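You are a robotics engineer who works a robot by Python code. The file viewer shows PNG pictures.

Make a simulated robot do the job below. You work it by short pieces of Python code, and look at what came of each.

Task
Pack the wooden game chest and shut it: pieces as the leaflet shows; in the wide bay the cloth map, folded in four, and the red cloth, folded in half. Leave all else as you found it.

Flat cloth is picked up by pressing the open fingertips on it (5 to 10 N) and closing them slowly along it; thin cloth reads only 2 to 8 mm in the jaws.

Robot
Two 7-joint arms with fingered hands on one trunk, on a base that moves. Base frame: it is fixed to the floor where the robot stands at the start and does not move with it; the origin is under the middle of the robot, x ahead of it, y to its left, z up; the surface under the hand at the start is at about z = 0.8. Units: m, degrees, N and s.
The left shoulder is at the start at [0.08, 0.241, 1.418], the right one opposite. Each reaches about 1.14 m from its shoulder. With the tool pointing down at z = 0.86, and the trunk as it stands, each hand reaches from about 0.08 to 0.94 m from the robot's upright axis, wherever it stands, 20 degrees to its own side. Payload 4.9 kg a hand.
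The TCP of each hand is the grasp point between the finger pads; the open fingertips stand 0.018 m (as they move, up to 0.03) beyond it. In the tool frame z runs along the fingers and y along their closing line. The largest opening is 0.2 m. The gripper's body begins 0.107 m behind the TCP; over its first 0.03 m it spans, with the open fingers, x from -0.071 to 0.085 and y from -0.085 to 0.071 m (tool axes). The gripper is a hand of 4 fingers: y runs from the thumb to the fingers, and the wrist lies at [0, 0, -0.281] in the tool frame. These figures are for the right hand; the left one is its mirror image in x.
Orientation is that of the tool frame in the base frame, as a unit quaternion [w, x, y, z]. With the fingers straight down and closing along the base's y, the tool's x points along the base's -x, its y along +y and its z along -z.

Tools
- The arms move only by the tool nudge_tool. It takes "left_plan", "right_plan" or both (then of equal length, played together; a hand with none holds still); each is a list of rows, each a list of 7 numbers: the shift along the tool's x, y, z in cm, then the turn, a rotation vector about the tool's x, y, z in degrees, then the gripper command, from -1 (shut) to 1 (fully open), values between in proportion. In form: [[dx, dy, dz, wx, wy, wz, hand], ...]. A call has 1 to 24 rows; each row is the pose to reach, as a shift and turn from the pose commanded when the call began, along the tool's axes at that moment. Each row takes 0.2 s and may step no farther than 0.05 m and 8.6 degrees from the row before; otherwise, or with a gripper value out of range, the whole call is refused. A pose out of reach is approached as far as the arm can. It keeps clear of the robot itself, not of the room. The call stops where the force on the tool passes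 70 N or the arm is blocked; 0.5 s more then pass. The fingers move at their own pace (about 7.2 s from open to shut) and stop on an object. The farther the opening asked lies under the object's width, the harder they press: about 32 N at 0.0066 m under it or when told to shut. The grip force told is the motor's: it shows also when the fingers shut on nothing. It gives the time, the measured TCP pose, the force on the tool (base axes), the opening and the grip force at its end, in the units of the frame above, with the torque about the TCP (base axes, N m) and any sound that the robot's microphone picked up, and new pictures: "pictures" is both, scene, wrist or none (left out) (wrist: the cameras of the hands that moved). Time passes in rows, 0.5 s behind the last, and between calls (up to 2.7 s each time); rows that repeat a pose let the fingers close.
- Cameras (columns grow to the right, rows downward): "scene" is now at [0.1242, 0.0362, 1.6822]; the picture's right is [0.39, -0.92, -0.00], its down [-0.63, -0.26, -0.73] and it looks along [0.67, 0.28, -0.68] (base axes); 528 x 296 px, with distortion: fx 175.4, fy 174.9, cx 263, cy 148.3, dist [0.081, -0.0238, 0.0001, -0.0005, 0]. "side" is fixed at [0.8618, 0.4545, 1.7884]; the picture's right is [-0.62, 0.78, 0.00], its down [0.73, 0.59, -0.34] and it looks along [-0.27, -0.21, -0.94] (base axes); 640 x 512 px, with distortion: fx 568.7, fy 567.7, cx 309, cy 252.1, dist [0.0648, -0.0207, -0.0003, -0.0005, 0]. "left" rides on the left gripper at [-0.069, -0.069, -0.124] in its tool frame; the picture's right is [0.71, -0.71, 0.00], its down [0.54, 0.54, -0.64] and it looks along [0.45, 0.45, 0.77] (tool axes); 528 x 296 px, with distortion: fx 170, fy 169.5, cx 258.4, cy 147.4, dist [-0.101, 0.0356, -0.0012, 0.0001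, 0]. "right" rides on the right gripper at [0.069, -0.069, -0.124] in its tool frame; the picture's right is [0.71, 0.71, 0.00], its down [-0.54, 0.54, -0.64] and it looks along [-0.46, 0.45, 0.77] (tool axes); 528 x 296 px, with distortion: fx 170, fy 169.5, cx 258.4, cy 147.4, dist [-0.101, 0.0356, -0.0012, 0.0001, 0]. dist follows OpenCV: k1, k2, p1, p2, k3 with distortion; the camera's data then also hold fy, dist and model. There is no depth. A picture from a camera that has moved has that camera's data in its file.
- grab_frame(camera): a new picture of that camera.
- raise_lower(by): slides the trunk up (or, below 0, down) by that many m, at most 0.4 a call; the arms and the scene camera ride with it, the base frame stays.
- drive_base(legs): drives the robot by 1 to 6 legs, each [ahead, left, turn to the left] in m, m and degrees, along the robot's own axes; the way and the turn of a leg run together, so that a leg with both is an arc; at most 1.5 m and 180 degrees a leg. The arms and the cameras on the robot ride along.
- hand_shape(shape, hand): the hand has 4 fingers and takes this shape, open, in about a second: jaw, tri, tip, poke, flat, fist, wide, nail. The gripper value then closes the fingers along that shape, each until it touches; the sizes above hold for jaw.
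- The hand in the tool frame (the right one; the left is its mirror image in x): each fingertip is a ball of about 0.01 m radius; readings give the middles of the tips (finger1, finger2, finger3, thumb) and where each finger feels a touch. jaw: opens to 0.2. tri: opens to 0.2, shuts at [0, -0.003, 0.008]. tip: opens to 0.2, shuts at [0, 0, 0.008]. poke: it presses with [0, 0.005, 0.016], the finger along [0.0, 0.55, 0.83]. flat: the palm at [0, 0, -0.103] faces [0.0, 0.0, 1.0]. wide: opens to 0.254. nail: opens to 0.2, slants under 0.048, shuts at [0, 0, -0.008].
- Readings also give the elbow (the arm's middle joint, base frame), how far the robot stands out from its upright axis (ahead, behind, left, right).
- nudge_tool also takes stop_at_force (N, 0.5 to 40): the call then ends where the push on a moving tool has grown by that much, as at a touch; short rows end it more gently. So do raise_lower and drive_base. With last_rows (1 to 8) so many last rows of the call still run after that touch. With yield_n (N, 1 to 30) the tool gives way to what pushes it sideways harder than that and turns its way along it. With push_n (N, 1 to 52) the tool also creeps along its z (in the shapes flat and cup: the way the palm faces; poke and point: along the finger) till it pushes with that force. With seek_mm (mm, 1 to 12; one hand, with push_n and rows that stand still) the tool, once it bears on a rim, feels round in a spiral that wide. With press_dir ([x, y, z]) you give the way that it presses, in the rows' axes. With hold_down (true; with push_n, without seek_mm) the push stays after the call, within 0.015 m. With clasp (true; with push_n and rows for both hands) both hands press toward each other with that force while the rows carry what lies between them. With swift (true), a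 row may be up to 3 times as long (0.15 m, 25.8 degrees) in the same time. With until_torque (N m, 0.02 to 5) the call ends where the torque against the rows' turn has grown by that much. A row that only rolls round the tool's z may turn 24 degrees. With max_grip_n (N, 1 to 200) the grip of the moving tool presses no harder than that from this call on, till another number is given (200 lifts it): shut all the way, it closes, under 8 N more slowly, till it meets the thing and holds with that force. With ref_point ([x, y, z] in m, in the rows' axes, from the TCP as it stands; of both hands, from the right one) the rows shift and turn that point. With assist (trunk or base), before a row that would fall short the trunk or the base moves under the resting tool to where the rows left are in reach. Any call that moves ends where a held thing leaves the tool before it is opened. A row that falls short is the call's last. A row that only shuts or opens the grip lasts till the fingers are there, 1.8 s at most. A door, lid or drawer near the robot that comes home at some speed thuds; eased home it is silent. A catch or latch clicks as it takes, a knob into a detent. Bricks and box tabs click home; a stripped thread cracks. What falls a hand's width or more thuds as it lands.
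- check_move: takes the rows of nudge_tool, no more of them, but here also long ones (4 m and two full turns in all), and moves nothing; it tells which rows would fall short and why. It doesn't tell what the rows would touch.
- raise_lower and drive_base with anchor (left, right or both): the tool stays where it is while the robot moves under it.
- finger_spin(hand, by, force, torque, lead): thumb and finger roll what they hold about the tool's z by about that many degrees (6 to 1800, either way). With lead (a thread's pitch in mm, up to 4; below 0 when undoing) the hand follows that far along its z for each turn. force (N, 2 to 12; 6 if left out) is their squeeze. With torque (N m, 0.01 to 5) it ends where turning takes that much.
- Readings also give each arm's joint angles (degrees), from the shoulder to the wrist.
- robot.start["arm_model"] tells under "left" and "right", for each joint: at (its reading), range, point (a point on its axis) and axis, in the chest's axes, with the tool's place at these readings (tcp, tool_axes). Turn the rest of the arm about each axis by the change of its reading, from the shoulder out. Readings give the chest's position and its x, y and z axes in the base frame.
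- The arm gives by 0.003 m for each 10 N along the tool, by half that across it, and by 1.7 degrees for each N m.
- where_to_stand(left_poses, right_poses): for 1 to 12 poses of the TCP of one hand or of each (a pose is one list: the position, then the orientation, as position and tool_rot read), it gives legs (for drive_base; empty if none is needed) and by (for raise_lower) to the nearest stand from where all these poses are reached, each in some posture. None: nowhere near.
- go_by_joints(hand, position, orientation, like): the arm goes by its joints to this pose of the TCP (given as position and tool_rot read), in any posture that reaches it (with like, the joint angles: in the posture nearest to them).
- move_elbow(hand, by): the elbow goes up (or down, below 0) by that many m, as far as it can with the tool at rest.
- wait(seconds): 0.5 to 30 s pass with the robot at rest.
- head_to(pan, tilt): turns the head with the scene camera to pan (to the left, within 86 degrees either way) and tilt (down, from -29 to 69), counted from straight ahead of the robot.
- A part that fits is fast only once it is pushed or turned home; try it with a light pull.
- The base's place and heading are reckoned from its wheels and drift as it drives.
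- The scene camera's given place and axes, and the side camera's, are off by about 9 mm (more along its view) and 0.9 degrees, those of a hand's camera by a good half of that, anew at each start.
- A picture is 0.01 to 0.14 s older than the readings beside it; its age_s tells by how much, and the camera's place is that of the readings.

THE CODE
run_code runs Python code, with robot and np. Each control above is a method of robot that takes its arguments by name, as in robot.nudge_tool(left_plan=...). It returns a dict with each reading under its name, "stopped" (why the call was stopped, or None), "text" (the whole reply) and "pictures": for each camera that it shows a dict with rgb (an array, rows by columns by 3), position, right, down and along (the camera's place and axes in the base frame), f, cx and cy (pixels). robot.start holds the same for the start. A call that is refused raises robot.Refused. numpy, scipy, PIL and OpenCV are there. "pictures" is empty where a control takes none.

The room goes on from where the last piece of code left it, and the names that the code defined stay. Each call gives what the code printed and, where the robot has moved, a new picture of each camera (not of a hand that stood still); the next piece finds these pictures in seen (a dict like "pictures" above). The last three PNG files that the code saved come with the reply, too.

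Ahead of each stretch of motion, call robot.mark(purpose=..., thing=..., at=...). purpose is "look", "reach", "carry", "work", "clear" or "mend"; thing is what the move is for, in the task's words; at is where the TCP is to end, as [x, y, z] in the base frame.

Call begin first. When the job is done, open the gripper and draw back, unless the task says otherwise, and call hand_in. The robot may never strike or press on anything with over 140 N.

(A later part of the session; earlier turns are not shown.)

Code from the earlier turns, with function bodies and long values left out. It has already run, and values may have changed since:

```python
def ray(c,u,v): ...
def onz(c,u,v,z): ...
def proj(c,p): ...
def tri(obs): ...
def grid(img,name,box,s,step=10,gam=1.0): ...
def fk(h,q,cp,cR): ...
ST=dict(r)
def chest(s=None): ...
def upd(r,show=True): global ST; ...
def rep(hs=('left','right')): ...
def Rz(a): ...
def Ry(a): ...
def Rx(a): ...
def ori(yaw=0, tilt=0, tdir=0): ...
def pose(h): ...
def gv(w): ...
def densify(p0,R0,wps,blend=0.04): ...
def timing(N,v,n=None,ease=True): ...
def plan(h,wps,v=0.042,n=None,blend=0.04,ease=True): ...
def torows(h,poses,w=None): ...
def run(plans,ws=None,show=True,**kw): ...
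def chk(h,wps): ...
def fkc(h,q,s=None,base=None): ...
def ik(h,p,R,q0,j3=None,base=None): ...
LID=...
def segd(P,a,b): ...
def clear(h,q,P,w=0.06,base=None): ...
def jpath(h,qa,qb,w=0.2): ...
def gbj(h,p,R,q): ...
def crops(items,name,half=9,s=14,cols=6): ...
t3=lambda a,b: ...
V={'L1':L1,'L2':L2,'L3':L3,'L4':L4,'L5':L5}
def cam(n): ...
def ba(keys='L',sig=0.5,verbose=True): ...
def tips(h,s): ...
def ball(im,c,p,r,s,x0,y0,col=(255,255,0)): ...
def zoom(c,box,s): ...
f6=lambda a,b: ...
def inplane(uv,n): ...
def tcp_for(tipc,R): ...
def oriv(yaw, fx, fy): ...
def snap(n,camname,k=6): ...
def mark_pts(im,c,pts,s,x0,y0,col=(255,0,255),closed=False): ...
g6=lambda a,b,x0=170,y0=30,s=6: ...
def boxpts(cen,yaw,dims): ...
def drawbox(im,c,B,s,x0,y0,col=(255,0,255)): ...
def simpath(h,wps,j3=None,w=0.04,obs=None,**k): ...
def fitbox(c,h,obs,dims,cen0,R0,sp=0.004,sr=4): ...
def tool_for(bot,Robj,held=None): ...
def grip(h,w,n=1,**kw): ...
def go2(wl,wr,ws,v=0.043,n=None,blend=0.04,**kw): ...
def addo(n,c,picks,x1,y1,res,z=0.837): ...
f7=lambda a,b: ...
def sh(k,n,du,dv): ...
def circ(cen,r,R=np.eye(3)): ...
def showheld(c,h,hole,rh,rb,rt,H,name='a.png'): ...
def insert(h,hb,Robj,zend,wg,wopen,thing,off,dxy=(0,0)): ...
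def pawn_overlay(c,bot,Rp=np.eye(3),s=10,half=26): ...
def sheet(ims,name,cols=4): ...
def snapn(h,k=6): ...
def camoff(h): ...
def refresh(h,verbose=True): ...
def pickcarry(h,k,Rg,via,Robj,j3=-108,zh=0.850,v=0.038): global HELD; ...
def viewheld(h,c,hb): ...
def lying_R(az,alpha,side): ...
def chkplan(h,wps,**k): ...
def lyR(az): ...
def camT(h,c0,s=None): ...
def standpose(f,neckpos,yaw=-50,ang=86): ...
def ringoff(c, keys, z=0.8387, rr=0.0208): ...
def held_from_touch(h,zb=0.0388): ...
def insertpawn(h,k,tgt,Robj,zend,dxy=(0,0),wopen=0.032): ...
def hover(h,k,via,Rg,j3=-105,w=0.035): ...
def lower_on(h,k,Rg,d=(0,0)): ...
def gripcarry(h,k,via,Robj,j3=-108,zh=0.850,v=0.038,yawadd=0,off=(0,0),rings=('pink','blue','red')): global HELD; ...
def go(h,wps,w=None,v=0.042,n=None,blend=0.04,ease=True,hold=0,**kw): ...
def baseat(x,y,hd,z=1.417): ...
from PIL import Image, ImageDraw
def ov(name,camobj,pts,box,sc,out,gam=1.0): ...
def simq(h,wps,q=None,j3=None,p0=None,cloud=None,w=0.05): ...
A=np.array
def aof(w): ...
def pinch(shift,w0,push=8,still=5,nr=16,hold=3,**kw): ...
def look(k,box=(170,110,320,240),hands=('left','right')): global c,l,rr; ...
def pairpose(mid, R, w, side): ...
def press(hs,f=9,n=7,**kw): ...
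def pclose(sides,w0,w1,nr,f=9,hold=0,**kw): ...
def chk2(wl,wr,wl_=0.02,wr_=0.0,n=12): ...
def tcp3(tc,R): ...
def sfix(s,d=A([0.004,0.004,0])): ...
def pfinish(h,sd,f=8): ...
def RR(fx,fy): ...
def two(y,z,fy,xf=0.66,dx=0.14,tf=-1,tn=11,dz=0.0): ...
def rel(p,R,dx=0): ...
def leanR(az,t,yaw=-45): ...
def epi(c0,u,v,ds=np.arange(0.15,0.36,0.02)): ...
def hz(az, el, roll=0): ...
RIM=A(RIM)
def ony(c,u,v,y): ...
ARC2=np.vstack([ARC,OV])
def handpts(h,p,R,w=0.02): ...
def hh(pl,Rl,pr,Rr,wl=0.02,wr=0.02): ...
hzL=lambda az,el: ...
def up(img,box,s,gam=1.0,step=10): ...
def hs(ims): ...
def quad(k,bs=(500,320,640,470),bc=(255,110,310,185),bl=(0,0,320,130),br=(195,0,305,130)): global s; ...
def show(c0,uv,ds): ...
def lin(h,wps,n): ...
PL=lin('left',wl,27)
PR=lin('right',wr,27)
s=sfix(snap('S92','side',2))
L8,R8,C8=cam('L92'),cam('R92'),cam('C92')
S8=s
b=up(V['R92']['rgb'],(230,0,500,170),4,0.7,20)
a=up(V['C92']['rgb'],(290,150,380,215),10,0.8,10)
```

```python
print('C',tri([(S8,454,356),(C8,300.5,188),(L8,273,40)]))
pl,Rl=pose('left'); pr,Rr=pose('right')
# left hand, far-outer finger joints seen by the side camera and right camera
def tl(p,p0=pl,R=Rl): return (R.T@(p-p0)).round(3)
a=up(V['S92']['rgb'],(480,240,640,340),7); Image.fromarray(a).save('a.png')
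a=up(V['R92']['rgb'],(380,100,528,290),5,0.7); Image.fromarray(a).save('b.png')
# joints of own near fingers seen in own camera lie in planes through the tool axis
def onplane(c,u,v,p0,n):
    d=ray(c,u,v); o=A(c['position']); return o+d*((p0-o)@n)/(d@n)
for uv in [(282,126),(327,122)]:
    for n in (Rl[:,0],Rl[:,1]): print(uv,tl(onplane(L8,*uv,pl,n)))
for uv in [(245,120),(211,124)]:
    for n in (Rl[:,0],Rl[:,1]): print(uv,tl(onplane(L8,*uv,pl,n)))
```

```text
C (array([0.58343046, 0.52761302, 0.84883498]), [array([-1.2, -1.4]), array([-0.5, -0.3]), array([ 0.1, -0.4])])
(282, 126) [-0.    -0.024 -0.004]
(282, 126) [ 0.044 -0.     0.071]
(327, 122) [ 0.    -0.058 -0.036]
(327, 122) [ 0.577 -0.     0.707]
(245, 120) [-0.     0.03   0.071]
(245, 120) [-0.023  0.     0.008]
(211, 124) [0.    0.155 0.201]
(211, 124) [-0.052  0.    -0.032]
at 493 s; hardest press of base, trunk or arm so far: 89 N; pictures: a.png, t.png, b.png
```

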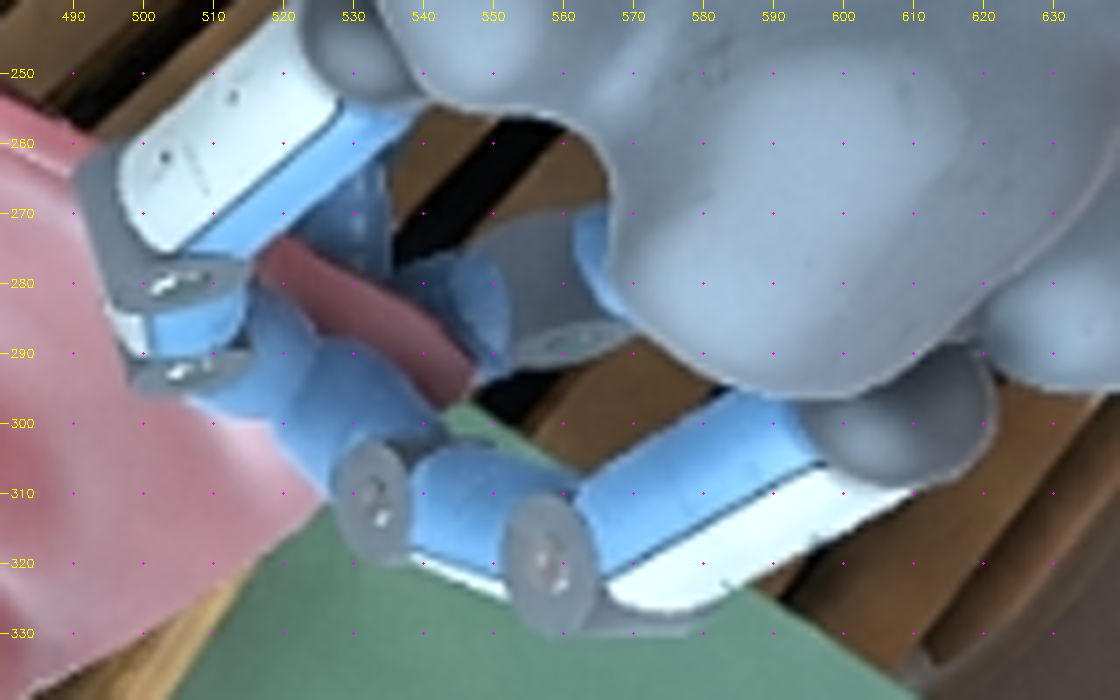

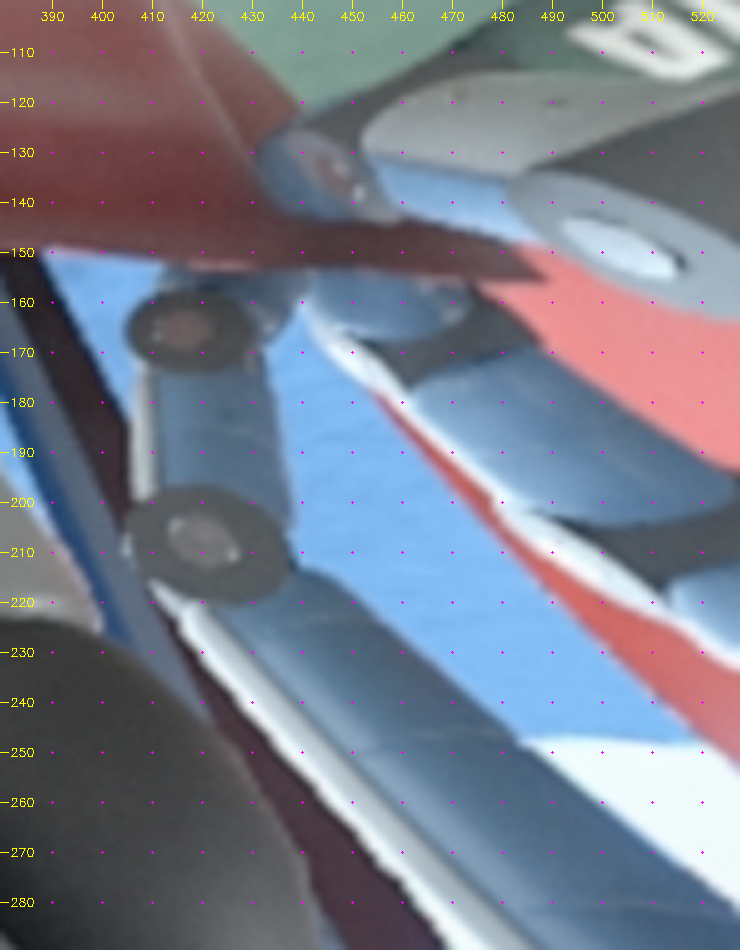

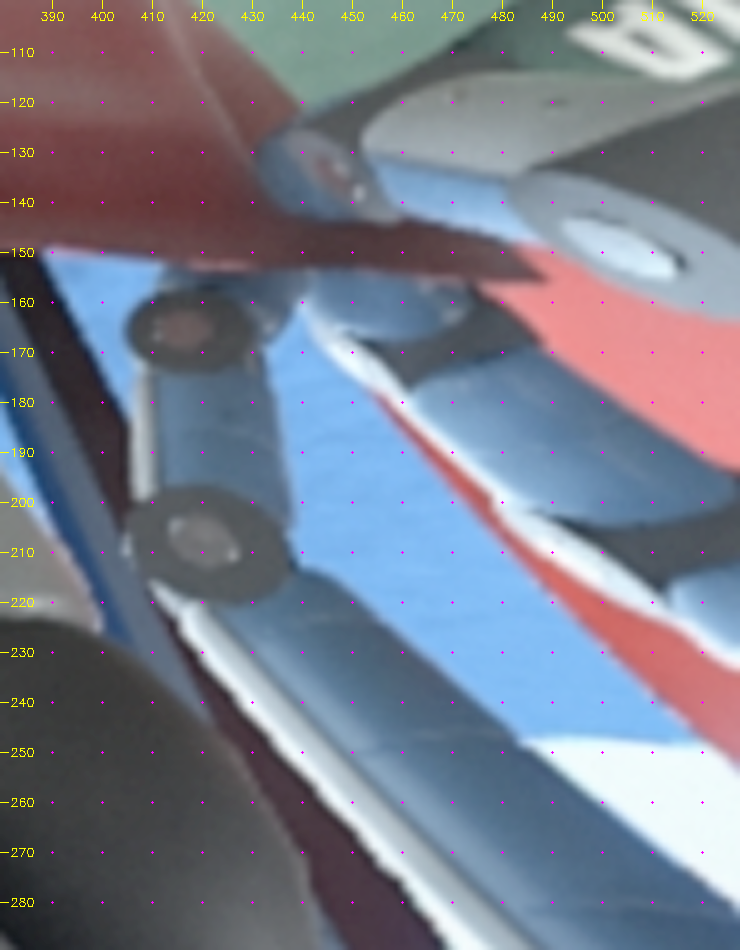

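```python
pts=[onz(S8,454,356,z) for z in (0.84,0.86,0.88,0.90)]
print(np.round(pts,3))
i1=np.array(ov('L92',L8,pts,(150,0,300,70),8,None,0.7)); i2=np.array(ov('R92',R8,pts,(240,0,390,70),8,None,0.7))
Image.fromarray(np.vstack([i1,i2])).save('a.png')
ov('C92',C8,pts,(290,170,360,215),12,'b.png',0.8)
```

```text
[[0.581 0.531 0.84 ]
 [0.587 0.529 0.86 ]
 [0.593 0.528 0.88 ]
 [0.599 0.526 0.9  ]]
at 493 s; hardest press of base, trunk or arm so far: 89 N; pictures: a.png, b.png
```

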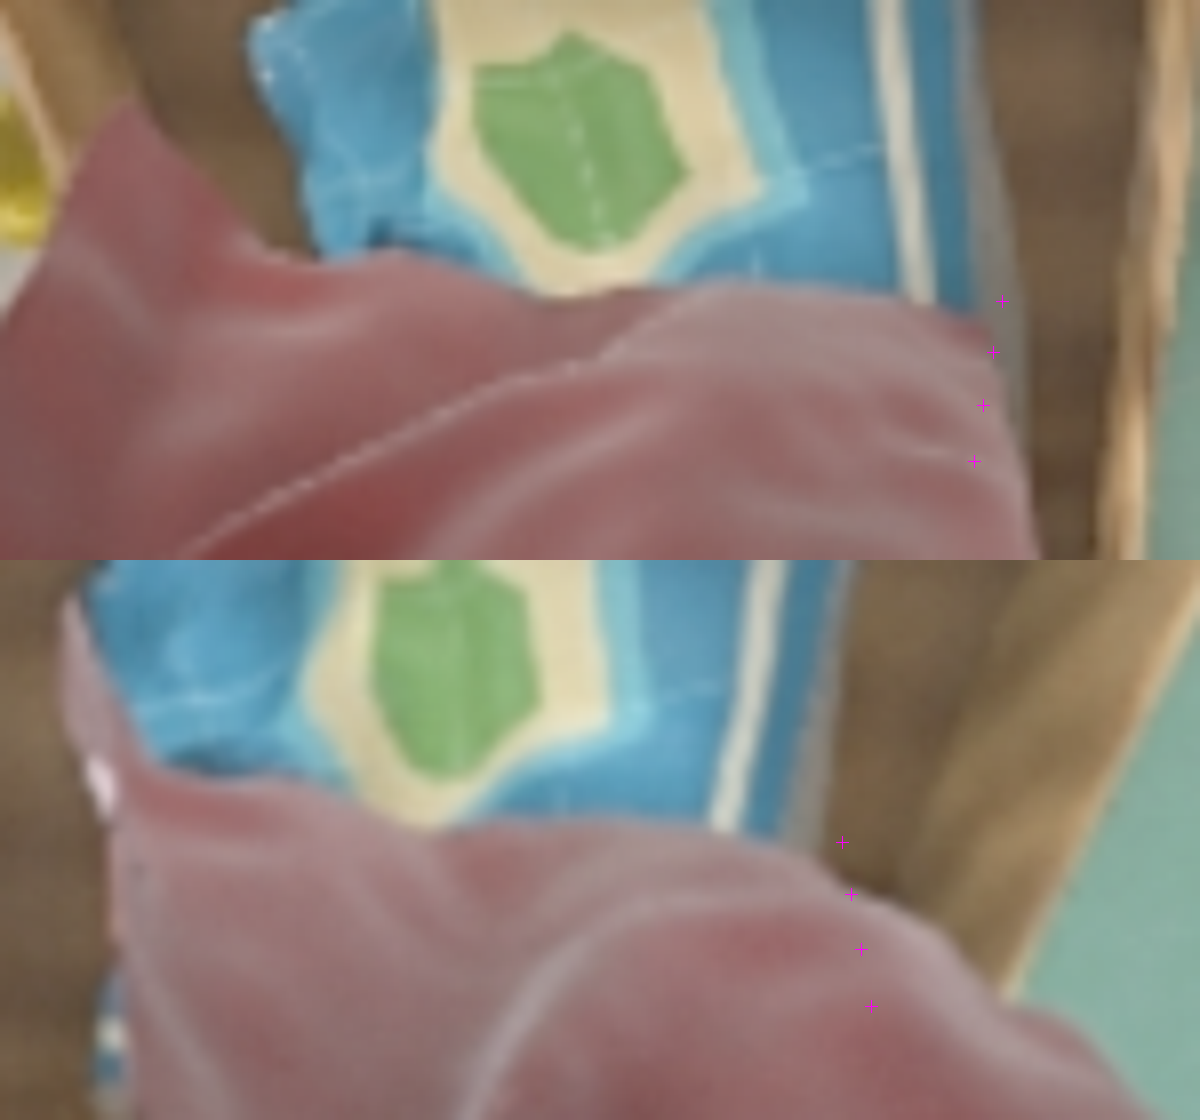

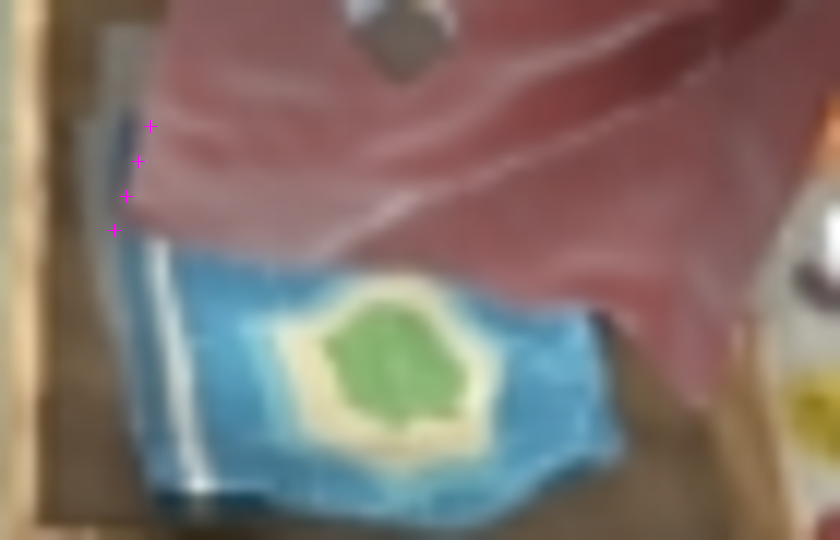

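```python
def pair(x,z,fx,yl=0.517,yr=0.327,dxr=0,dzr=0,fyl=0,fyr=0):
    return (A([x,yl,z]),oriv(-135,fx,fyl)),(A([x+dxr,yr,z+dzr]),oriv(-45,fx,fyr))
P=[pair(0.508,1.145,14,fyl=-4),pair(0.53,1.124,12,fyl=-4,dzr=-0.005),pair(0.567,1.105,10,fyl=-3,dzr=-0.012),pair(0.612,1.06,10,fyl=-3,dzr=-0.014),pair(0.652,1.016,10,fyl=-2,dzr=-0.012),pair(0.683,0.982,12,fyl=-2,dzr=-0.01)]
wl=[p[0] for p in P]; wr=[p[1] for p in P]
simq('left',wl,cloud=np.vstack([ARC2,LID,RIM]));simq('right',wr,cloud=np.vstack([LID,RIM]))
PL=plan('left',wl,n=24,blend=0.012); PR=plan('right',wr,n=24,blend=0.012)
print(np.round([np.r_[a[0][[0,2]],b[0][[0,2]]] for a,b in zip(PL,PR)],3)[::2])
res=robot.check_move(left_plan=torows('left',PL,0),right_plan=torows('right',PR,0))['text'].split('\n')[0]; print(res)
if res.startswith('every'):
    robot.mark(purpose='work',thing='red cloth (lay its first half in the wide bay)',at=[0.683,0.517,0.982])
    r=run({'left':PL,'right':PR},{'left':0,'right':0})
    look(93,box=(280,110,400,230)); s=sfix(snap('S93','side',2)); grid(V['S93']['rgb'],'c.png',(260,160,560,460),3,20)
```

```text
[0.508 0.517 1.145] q [ 12.  96. -93. 122.  79. -85.  65.] elb [0.54 0.94 1.46] wr [0.44 0.54 1.42] e 0.0 {}
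[0.53  0.517 1.124] q [ 13.  94. -94. 118.  79. -83.  61.] elb [0.54 0.95 1.44] wr [0.48 0.54 1.4 ] e 0.0 {}
[0.567 0.517 1.105] q [ 13.  92. -96. 112.  80. -82.  55.] elb [0.54 0.95 1.43] wr [0.52 0.54 1.38] e 0.0 {}
[0.612 0.517 1.06 ] q [ 12.  89. -99. 105.  77. -79.  49.] elb [0.55 0.95 1.4 ] wr [0.57 0.54 1.34] e 0.0 {}
[0.652 0.517 1.016] q [  11.   86. -102.   97.   75.  -76.   44.] elb [0.55 0.93 1.38] wr [0.61 0.53 1.3 ] e 0.0 {'fing': 0.075}
[0.683 0.517 0.982] q [  10.   84. -104.   92.   72.  -73.   42.] elb [0.54 0.93 1.36] wr [0.63 0.53 1.26] e 0.0 {'body': 0.069, 'fing': 0.037}
[0.508 0.327 1.145] q [ 80.  88. -88. 145.  77. -87.  20.] elb [ 0.22 -0.02  1.4 ] wr [0.43 0.33 1.42] e 0.0 {}
[0.53  0.327 1.119] q [ 77.  87. -92. 140.  75. -86.  18.] elb [ 0.24 -0.02  1.39] wr [0.46 0.33 1.4 ] e 0.0 {}
[0.567 0.327 1.093] q [ 73.  86. -94. 133.  75. -85.  15.] elb [ 0.27 -0.    1.38] wr [0.51 0.33 1.37] e 0.0 {}
[0.612 0.327 1.046] q [ 69.  83. -98. 125.  70. -82.  12.] elb [0.3  0.01 1.35] wr [0.56 0.33 1.33] e 0.0 {}
[0.652 0.327 1.004] q [  66.   80. -101.  117.   67.  -79.    9.] elb [0.32 0.03 1.33] wr [0.6  0.33 1.28] e 0.0 {'fing': 0.075}
[0.683 0.327 0.972] q [  63.   78. -103.  112.   63.  -76.    8.] elb [0.33 0.04 1.31] wr [0.62 0.33 1.25] e 0.0 {'body': 0.07, 'fing': 0.038}
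[[0.553 1.154 0.553 1.154]
 [0.528 1.149 0.528 1.149]
 [0.514 1.14  0.514 1.139]
 [0.532 1.124 0.53  1.12 ]
 [0.555 1.111 0.551 1.104]
 [0.576 1.096 0.572 1.087]
 [0.595 1.077 0.591 1.068]
 [0.613 1.058 0.609 1.049]
 [0.63  1.04  0.627 1.03 ]
 [0.648 1.02  0.646 1.011]
 [0.665 1.001 0.664 0.992]
 [0.68  0.985 0.68  0.975]]
every row is in reach
t 497.9 stopped: None base [0.0233, 0.6558, 0.2] chest [0.0286, 0.6508, 1.4161]
left [0.6837, 0.5163, 0.9821] [0.053, 0.919, 0.38, 0.091] F [-1.4, -3.6, 0.9] w 0.0252 g 24.9 q [8.6, 84.9, -104.6, 92.8, 71.3, -73.4, 43.8] elb [0.547, 0.922, 1.366]
right [0.6835, 0.3261, 0.9717] [0.095, 0.38, 0.919, 0.041] F [-0.5, 3.1, 1.4] w 0.0117 g 25.0 q [64.1, 77.5, -102.7, 112.0, 64.0, -75.5, 6.9] elb [0.327, 0.039, 1.31]
at 498 s; hardest press of base, trunk or arm so far: 89 N; pictures: scene, right, left, side, a.png, b.png, c.png
```

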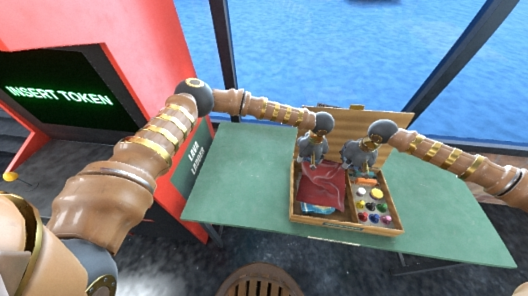

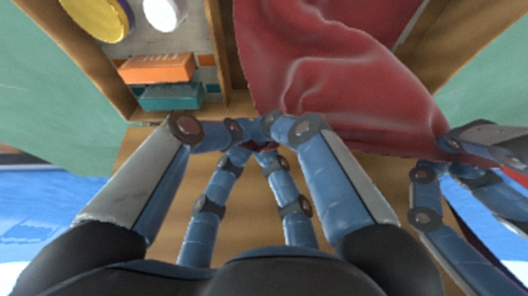

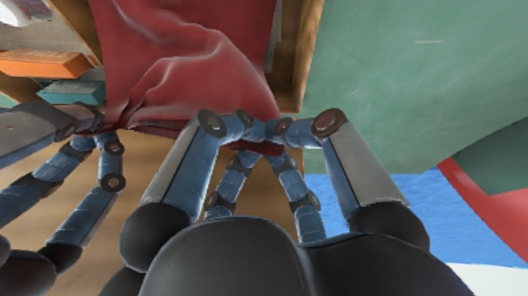

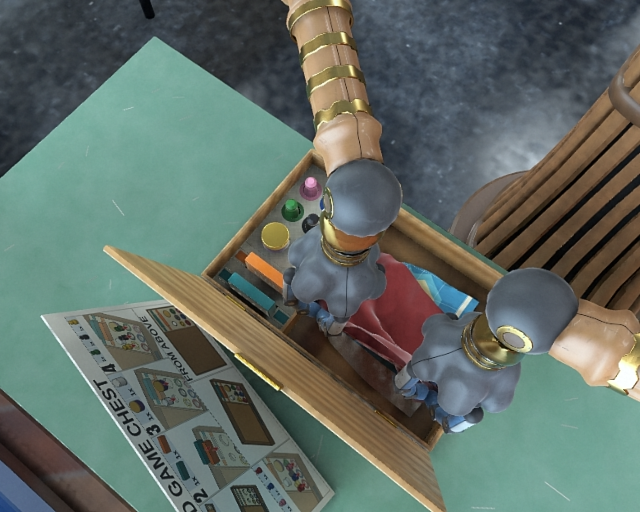

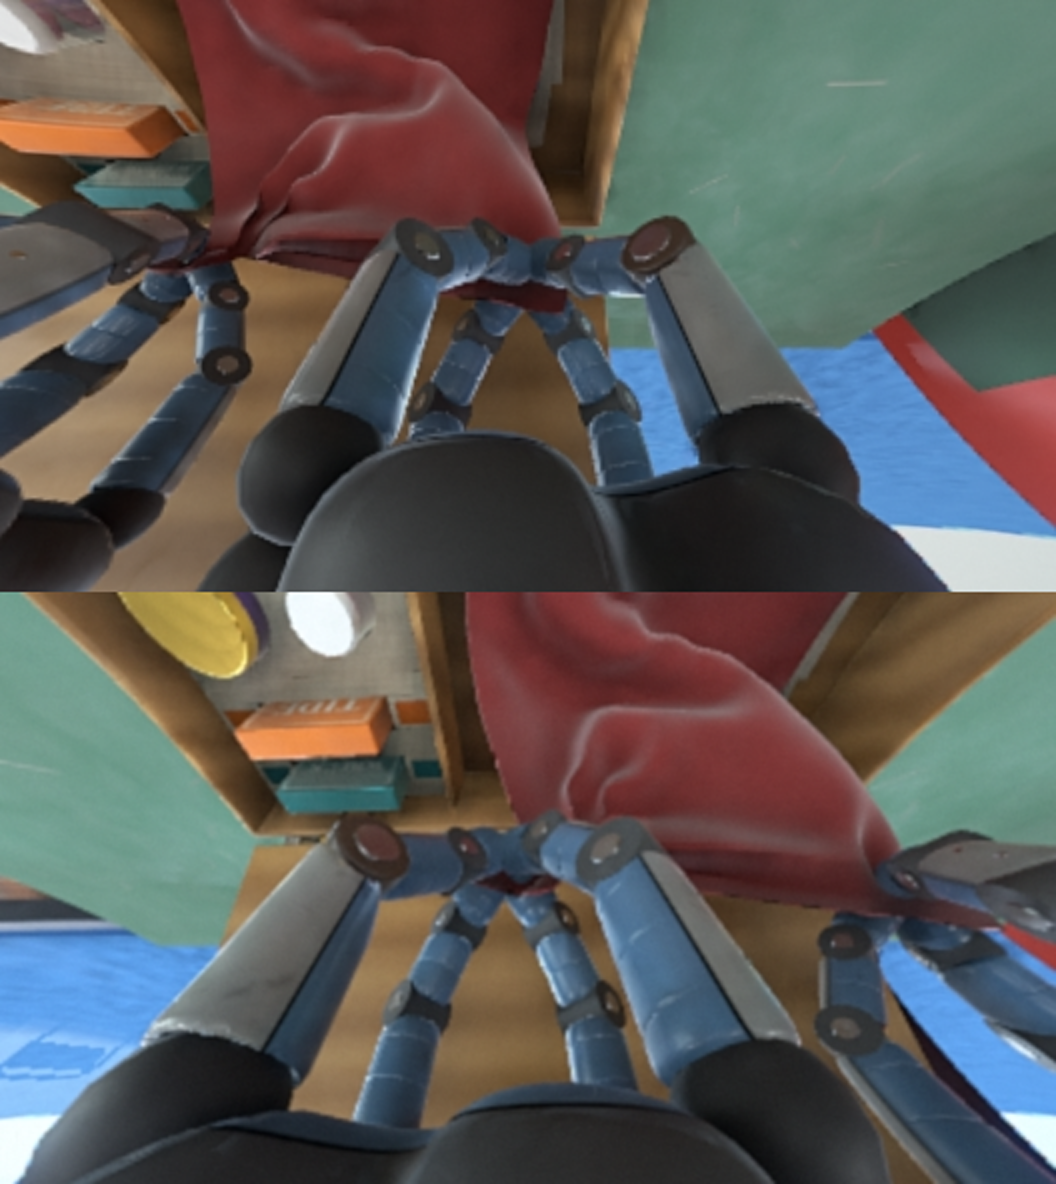

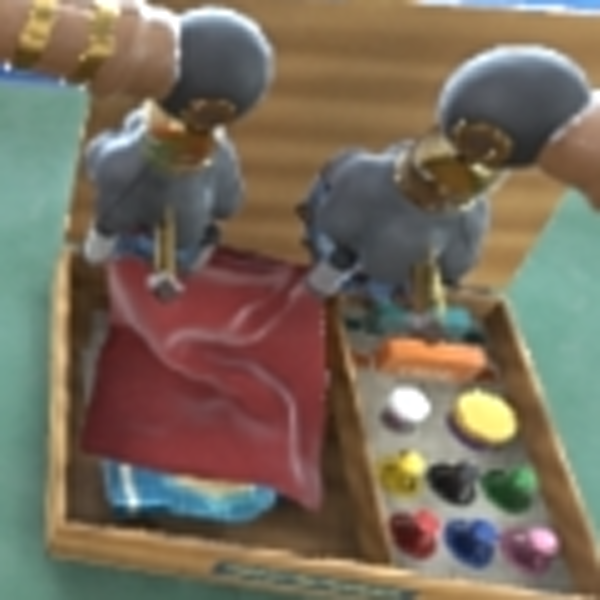

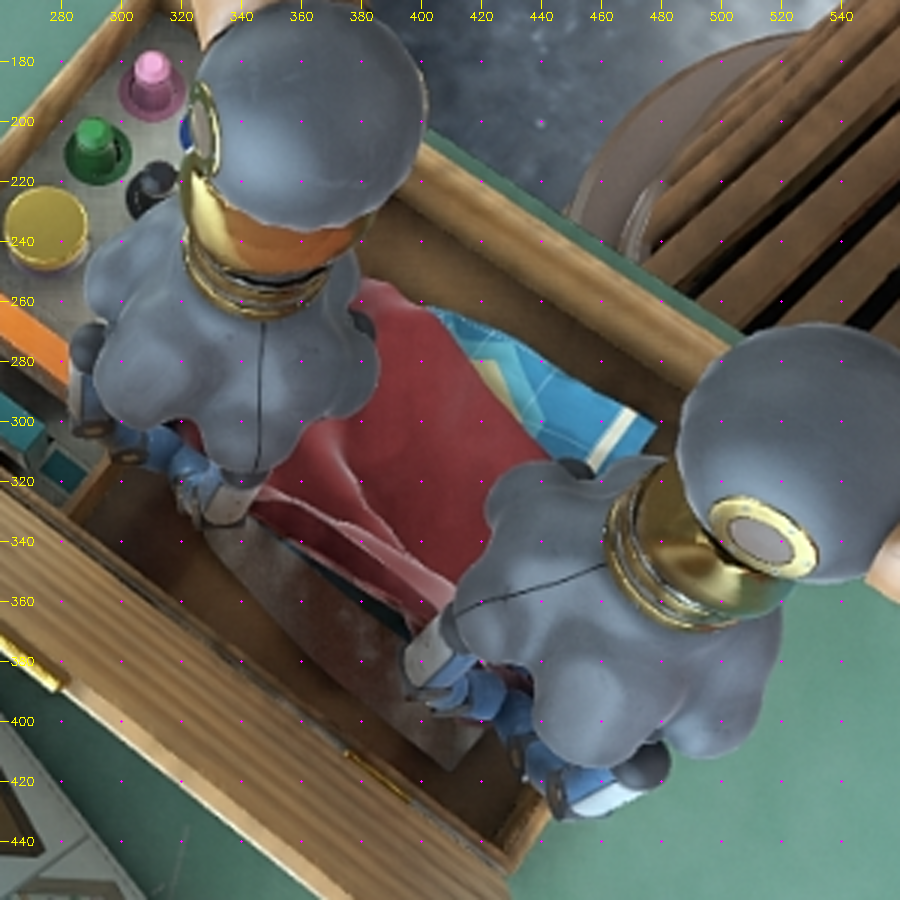

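```python
L8,R8,C8=cam('L93'),cam('R93'),cam('C93'); S8=s
look(94,box=(280,140,360,225)); C8=cam('C94')
for uv in [(296.5,200),(343,212),(335,208),(320,205),(301,180),(345,190)]: print(uv,onz(C8,*uv,0.83).round(3))
for uv in [(400,262),(440,313),(381,253)]: print('S',uv,onz(S8,*uv,0.83).round(3))
for uv in [(276,0),(263,65)]: print('L',uv,onz(L8,*uv,0.83).round(3))
for uv in [(422,0),(394,50)]: print('R',uv,onz(R8,*uv,0.83).round(3))
print('right edge',tri([(R8,233,10),(L8,93,15)]),tri([(R8,240,50),(L8,103,65)]))
# scene cam check on the chest's corners
for p in [[0.433,0.577,0.879],[0.433,0.114,0.879],[0.746,0.577,0.879]]: print(np.ravel(proj(C8,A(p))).round(1))
grid(V['C94']['rgb'],'b.png',(282,150,372,232),12,10,0.8)
```

```text
(296.5, 200) [0.524 0.542 0.83 ]
(343, 212) [0.499 0.325 0.83 ]
(335, 208) [0.512 0.36  0.83 ]
(320, 205) [0.516 0.429 0.83 ]
(301, 180) [0.641 0.519 0.83 ]
(345, 190) [0.616 0.298 0.83 ]
S (400, 262) [0.498 0.365 0.83 ]
S (440, 313) [0.532 0.473 0.83 ]
S (381, 253) [0.506 0.329 0.83 ]
L (276, 0) [0.602 0.531 0.83 ]
L (263, 65) [0.684 0.517 0.83 ]
R (422, 0) [0.608 0.517 0.83 ]
R (394, 50) [0.658 0.52  0.83 ]
right edge (array([0.61481589, 0.30514197, 0.84402565]), [array([0. , 0.3]), array([-0.2, -0.3])]) (array([0.64799464, 0.3141289 , 0.88659698]), [array([0.9, 7. ]), array([-3.1, -6.1])])
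[289.9 213.9]
[404.8 232.3]
[292.  157.9]
at 498 s; hardest press of base, trunk or arm so far: 89 N; pictures: a.png, b.png
```

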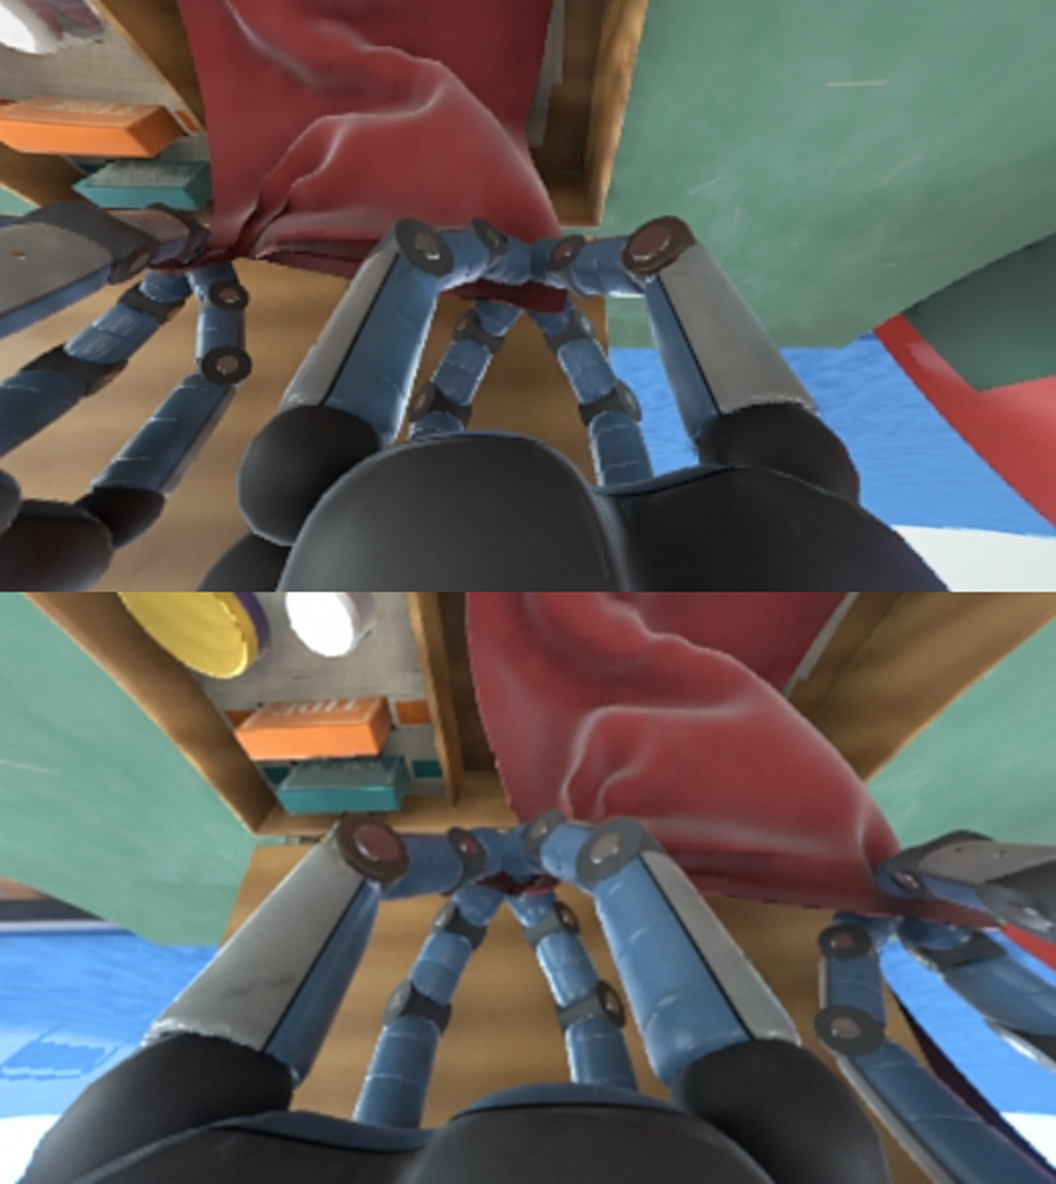

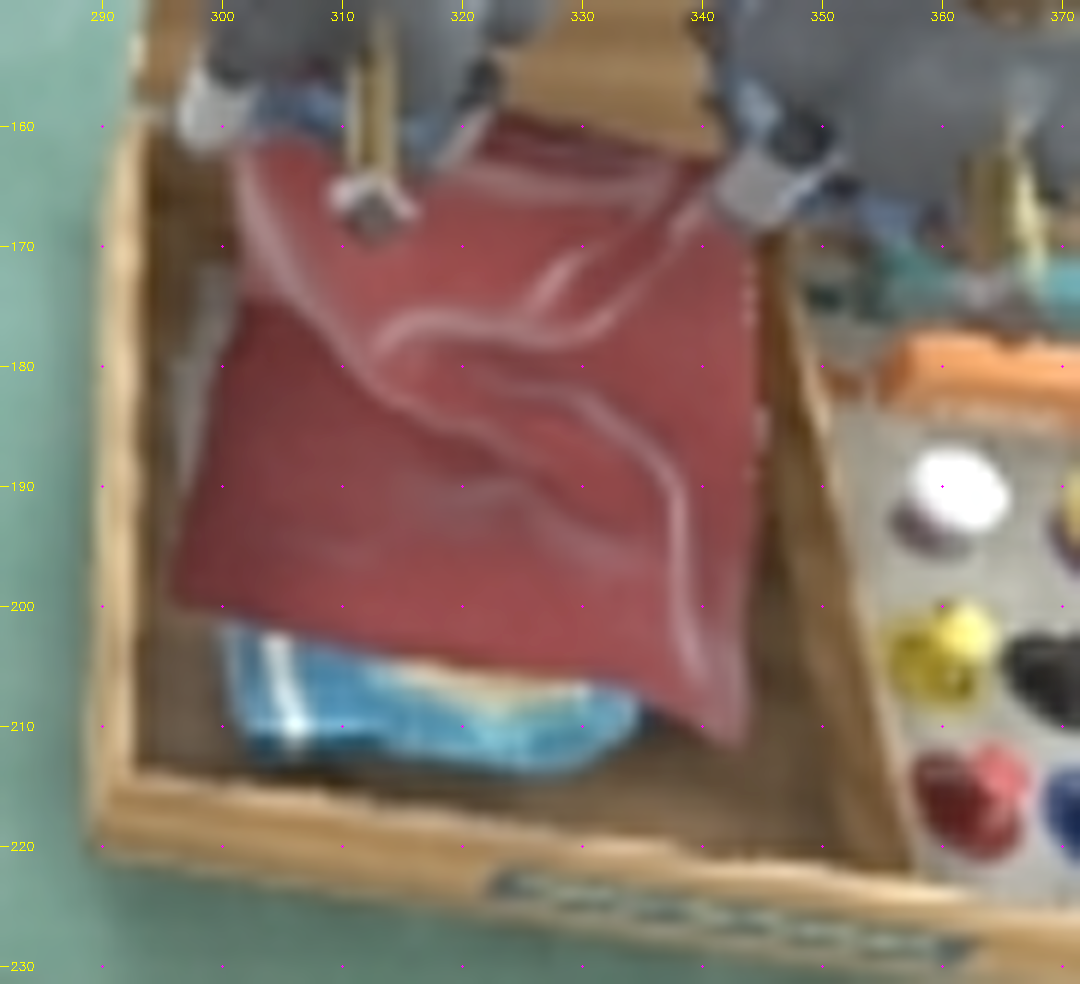

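```python
OL=lambda fx,fy,dy=0: oriv(-135+dy,fx,fy); OR_=lambda fx,fy,dy=0: oriv(-45+dy,fx,fy)
wl=[(A([0.668,0.515,0.966]),OL(14,-1)),(A([0.625,0.515,0.95]),OL(18,0,-2)),(A([0.583,0.516,0.912]),OL(21,2,-5)),(A([0.560,0.517,0.879]),OL(22,3,-6))]
wr=[(A([0.660,0.325,0.946]),OR_(14,0)),(A([0.610,0.326,0.937]),OR_(18,0,-2)),(A([0.563,0.329,0.904]),OR_(21,0,-5)),(A([0.537,0.331,0.873]),OR_(22,0,-6))]
DIV=A([[x,0.282,0.87] for x in np.arange(0.44,0.74,0.01)])
simq('left',wl,cloud=np.vstack([ARC2,LID,RIM]),w=0.025);simq('right',wr,cloud=np.vstack([LID,RIM,DIV]),w=0.025)
PL=plan('left',wl,n=16,blend=0.015); PR=plan('right',wr,n=16,blend=0.015)
print(min(hh(a[0],a[1],b[0],b[1]) for a,b in zip(PL,PR)), np.round([np.linalg.norm(a[0]-b[0]) for a,b in zip(PL,PR)],3))
res=robot.check_move(left_plan=torows('left',PL,0),right_plan=torows('right',PR,0))['text'].split('\n')[0]; print(res)
if res.startswith('every'):
    robot.mark(purpose='work',thing='red cloth (fold it in half)',at=[0.56,0.517,0.879])
    r=run({'left':PL,'right':PR},{'left':0,'right':0})
    look(95,box=(280,130,400,240)); s=sfix(snap('S95','side',2)); grid(V['S95']['rgb'],'c.png',(260,160,560,460),3,20)
```

```text
[0.668 0.515 0.966] q [   9.   84. -106.   94.   68.  -73.   46.] elb [0.55 0.92 1.36] wr [0.6  0.53 1.24] e 0.0 {'fing': 0.056}
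[0.625 0.515 0.95 ] q [   8.   84. -109.  102.   61.  -75.   55.] elb [0.55 0.91 1.35] wr [0.54 0.52 1.22] e 0.0 {'fing': 0.058}
[0.583 0.516 0.912] q [   5.   82. -114.  105.   55.  -77.   61.] elb [0.54 0.89 1.33] wr [0.49 0.51 1.18] e 0.0 {'fing': 0.033}
[0.56  0.517 0.879] q [   3.   79. -117.  105.   51.  -78.   64.] elb [0.54 0.88 1.31] wr [0.46 0.51 1.14] e 0.0 {'body': 0.074, 'cam': 0.058, 'fing': 0.024}
[0.66  0.325 0.946] q [  67.   75. -106.  116.   57.  -74.   10.] elb [0.31 0.03 1.29] wr [0.59 0.33 1.22] e 0.0 {'fing': 0.054}
[0.61  0.326 0.937] q [  74.   73. -111.  125.   48.  -74.   16.] elb [0.26 0.01 1.27] wr [0.52 0.33 1.21] e 0.0 {'fing': 0.045}
[0.563 0.329 0.904] q [  80.   70. -119.  130.   37.  -72.   22.] elb [0.21 0.01 1.24] wr [0.46 0.33 1.17] e 0.0 {'fing': 0.022}
[0.537 0.331 0.873] q [  83.   67. -125.  131.   30.  -71.   23.] elb [0.18 0.01 1.22] wr [0.43 0.34 1.13] e 0.0 {'body': 0.063, 'cam': 0.058, 'fing': 0.015}
0.03469501816819942 [0.19  0.19  0.19  0.19  0.19  0.19  0.189 0.189 0.189 0.188 0.188 0.188
 0.188 0.188 0.188 0.188]
every row is in reach
t 502.0 stopped: None base [0.0233, 0.6558, 0.2] chest [0.027, 0.6506, 1.4153]
left [0.5615, 0.5178, 0.8786] [0.041, 0.923, 0.332, 0.19] F [-1.1, -2.3, 0.4] w 0.0251 g 25.4 q [2.3, 78.6, -116.9, 104.9, 50.2, -79.0, 64.7] elb [0.538, 0.875, 1.309]
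right [0.5364, 0.3314, 0.8726] [0.173, 0.423, 0.886, 0.08] F [1.3, -0.3, 0.6] w 0.0117 g 25.5 q [84.0, 67.3, -124.3, 130.5, 30.6, -70.4, 22.3] elb [0.178, 0.015, 1.221]
at 503 s; hardest press of base, trunk or arm so far: 89 N; pictures: scene, right, left, side, a.png, b.png, c.png
```

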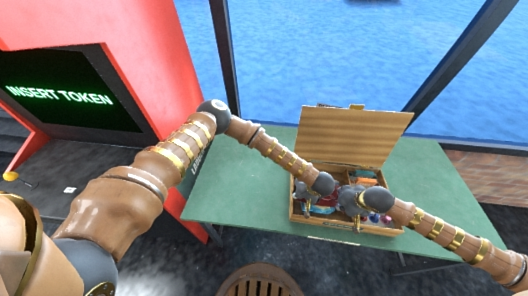

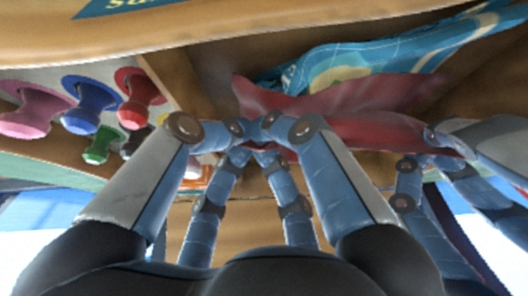

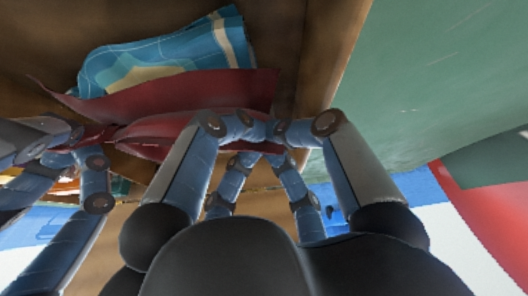

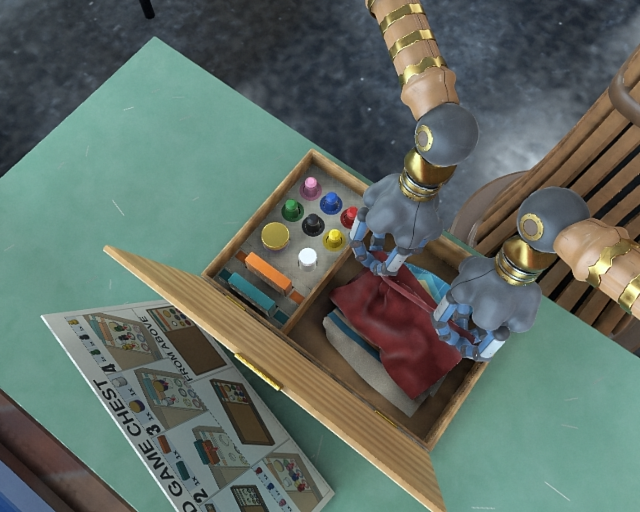

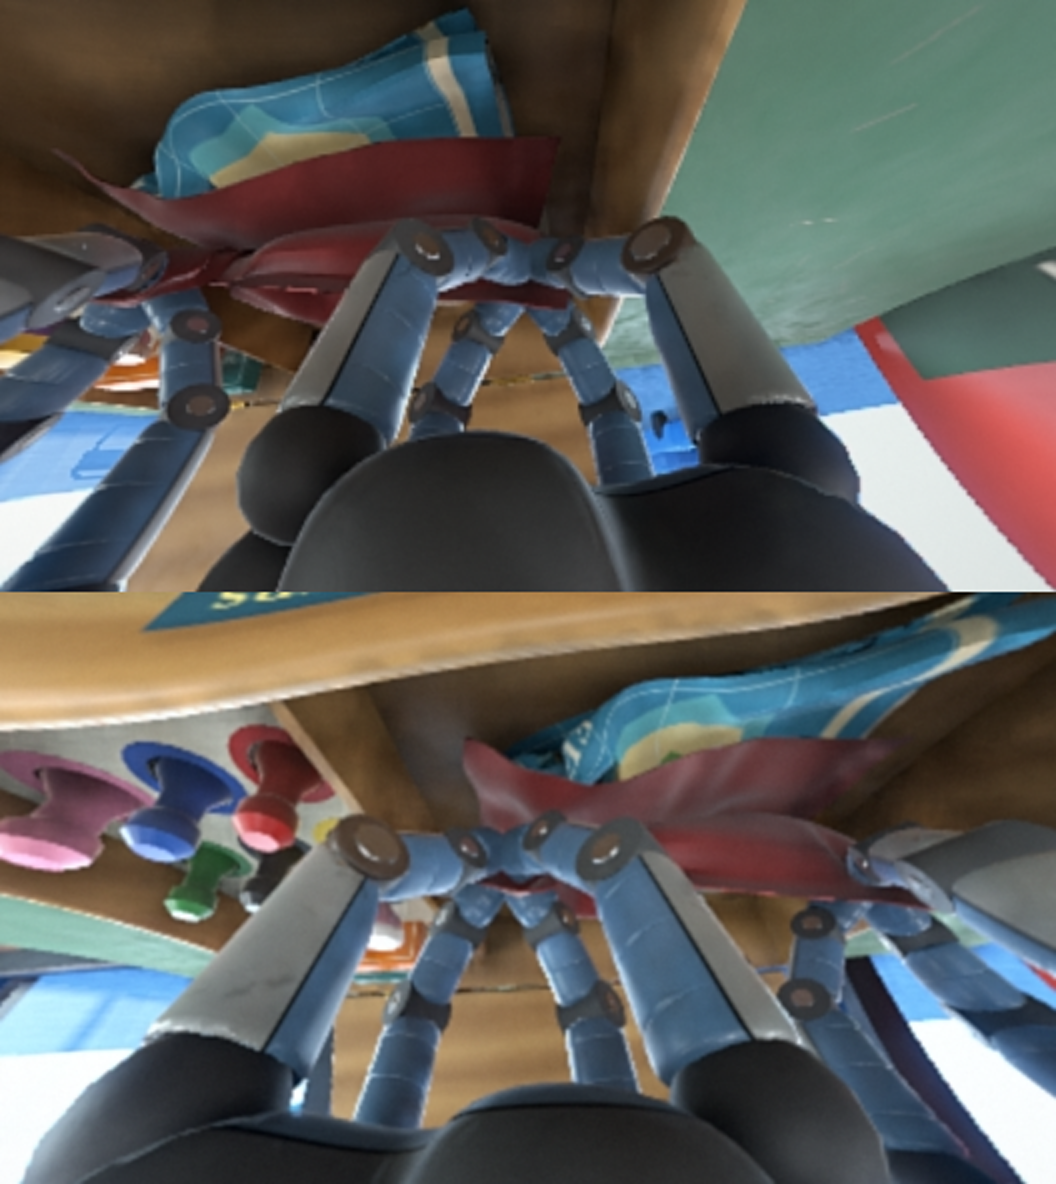

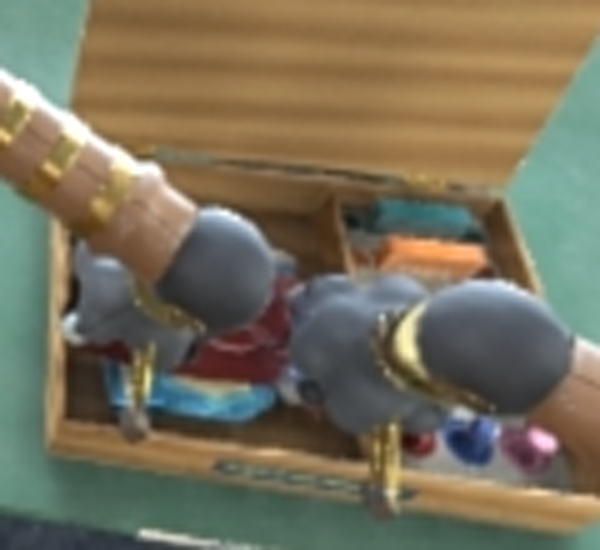

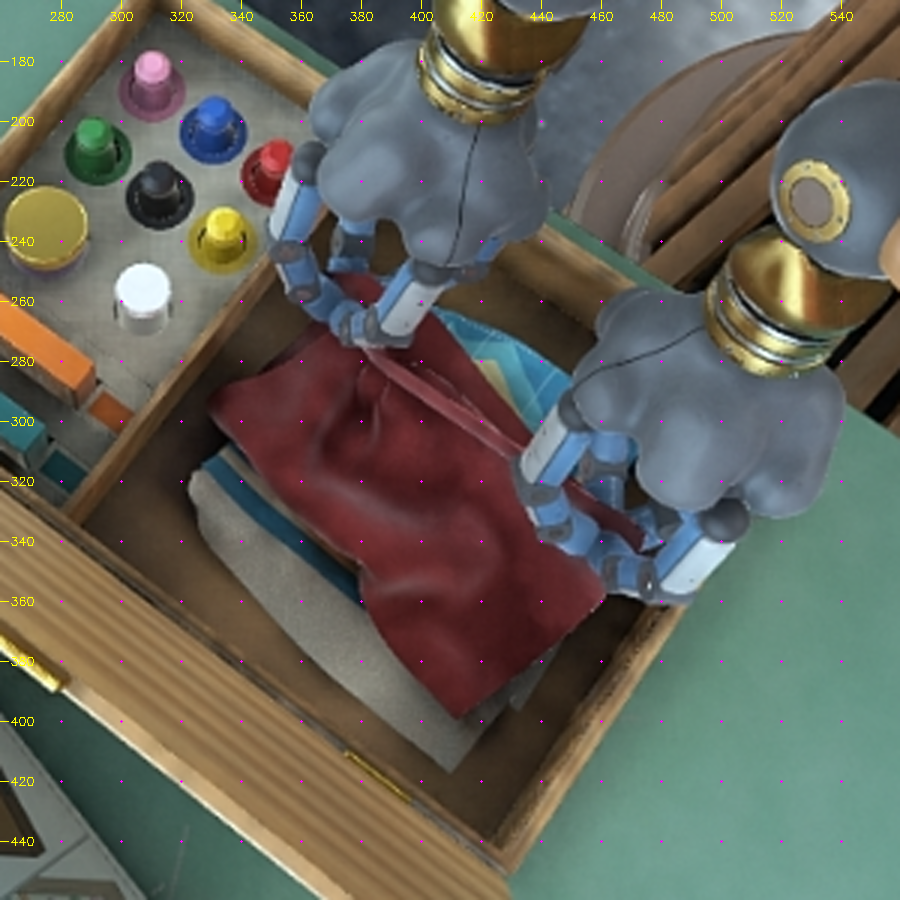

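```python
L8,R8,C8=cam('L95'),cam('R95'),cam('C95'); S8=s
print('B',tri([(L8,27,75),(R8,233,73)]))
print('C',tri([(L8,279,69),(R8,452,76)]))
print('D',tri([(L8,285,150),(R8,466,157),(S8,476,342)]))
print('A',tri([(L8,50,150),(R8,238,146)]))
for uv in [(329,295),(413,399),(380,352),(461,358)]: print(uv,onz(S8,*uv,0.838).round(3),onz(S8,*uv,0.85).round(3))
a=up(V['L95']['rgb'],(10,40,310,180),4,0.6,20); b=up(V['R95']['rgb'],(210,40,510,180),4,0.6,20)
Image.fromarray(np.vstack([a,b])).save('a.png')
grid(V['S95']['rgb'],'b.png',(315,240,495,420),6,20,0.7)
```

```text
B (array([0.50295363, 0.32045018, 0.82347716]), [array([0.5, 0.7]), array([-0. , -0.6])])
C (array([0.53808322, 0.54391687, 0.81213252]), [array([-0.1,  1.8]), array([ 1.1, -1.9])])
D (array([0.56169495, 0.53761749, 0.89467228]), [array([-0.4,  1.3]), array([10.3, -1.6]), array([-3.2,  0.7])])
A (array([0.54011273, 0.31869791, 0.87717346]), [array([-0. , -0.6]), array([-0. ,  0.7])])
(329, 295) [0.627 0.305 0.838] [0.63  0.307 0.85 ]
(413, 399) [0.68  0.518 0.838] [0.683 0.517 0.85 ]
(380, 352) [0.652 0.432 0.838] [0.655 0.432 0.85 ]
(461, 358) [0.576 0.542 0.838] [0.58  0.541 0.85 ]
at 503 s; hardest press of base, trunk or arm so far: 89 N; pictures: t.png, a.png, b.png
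```

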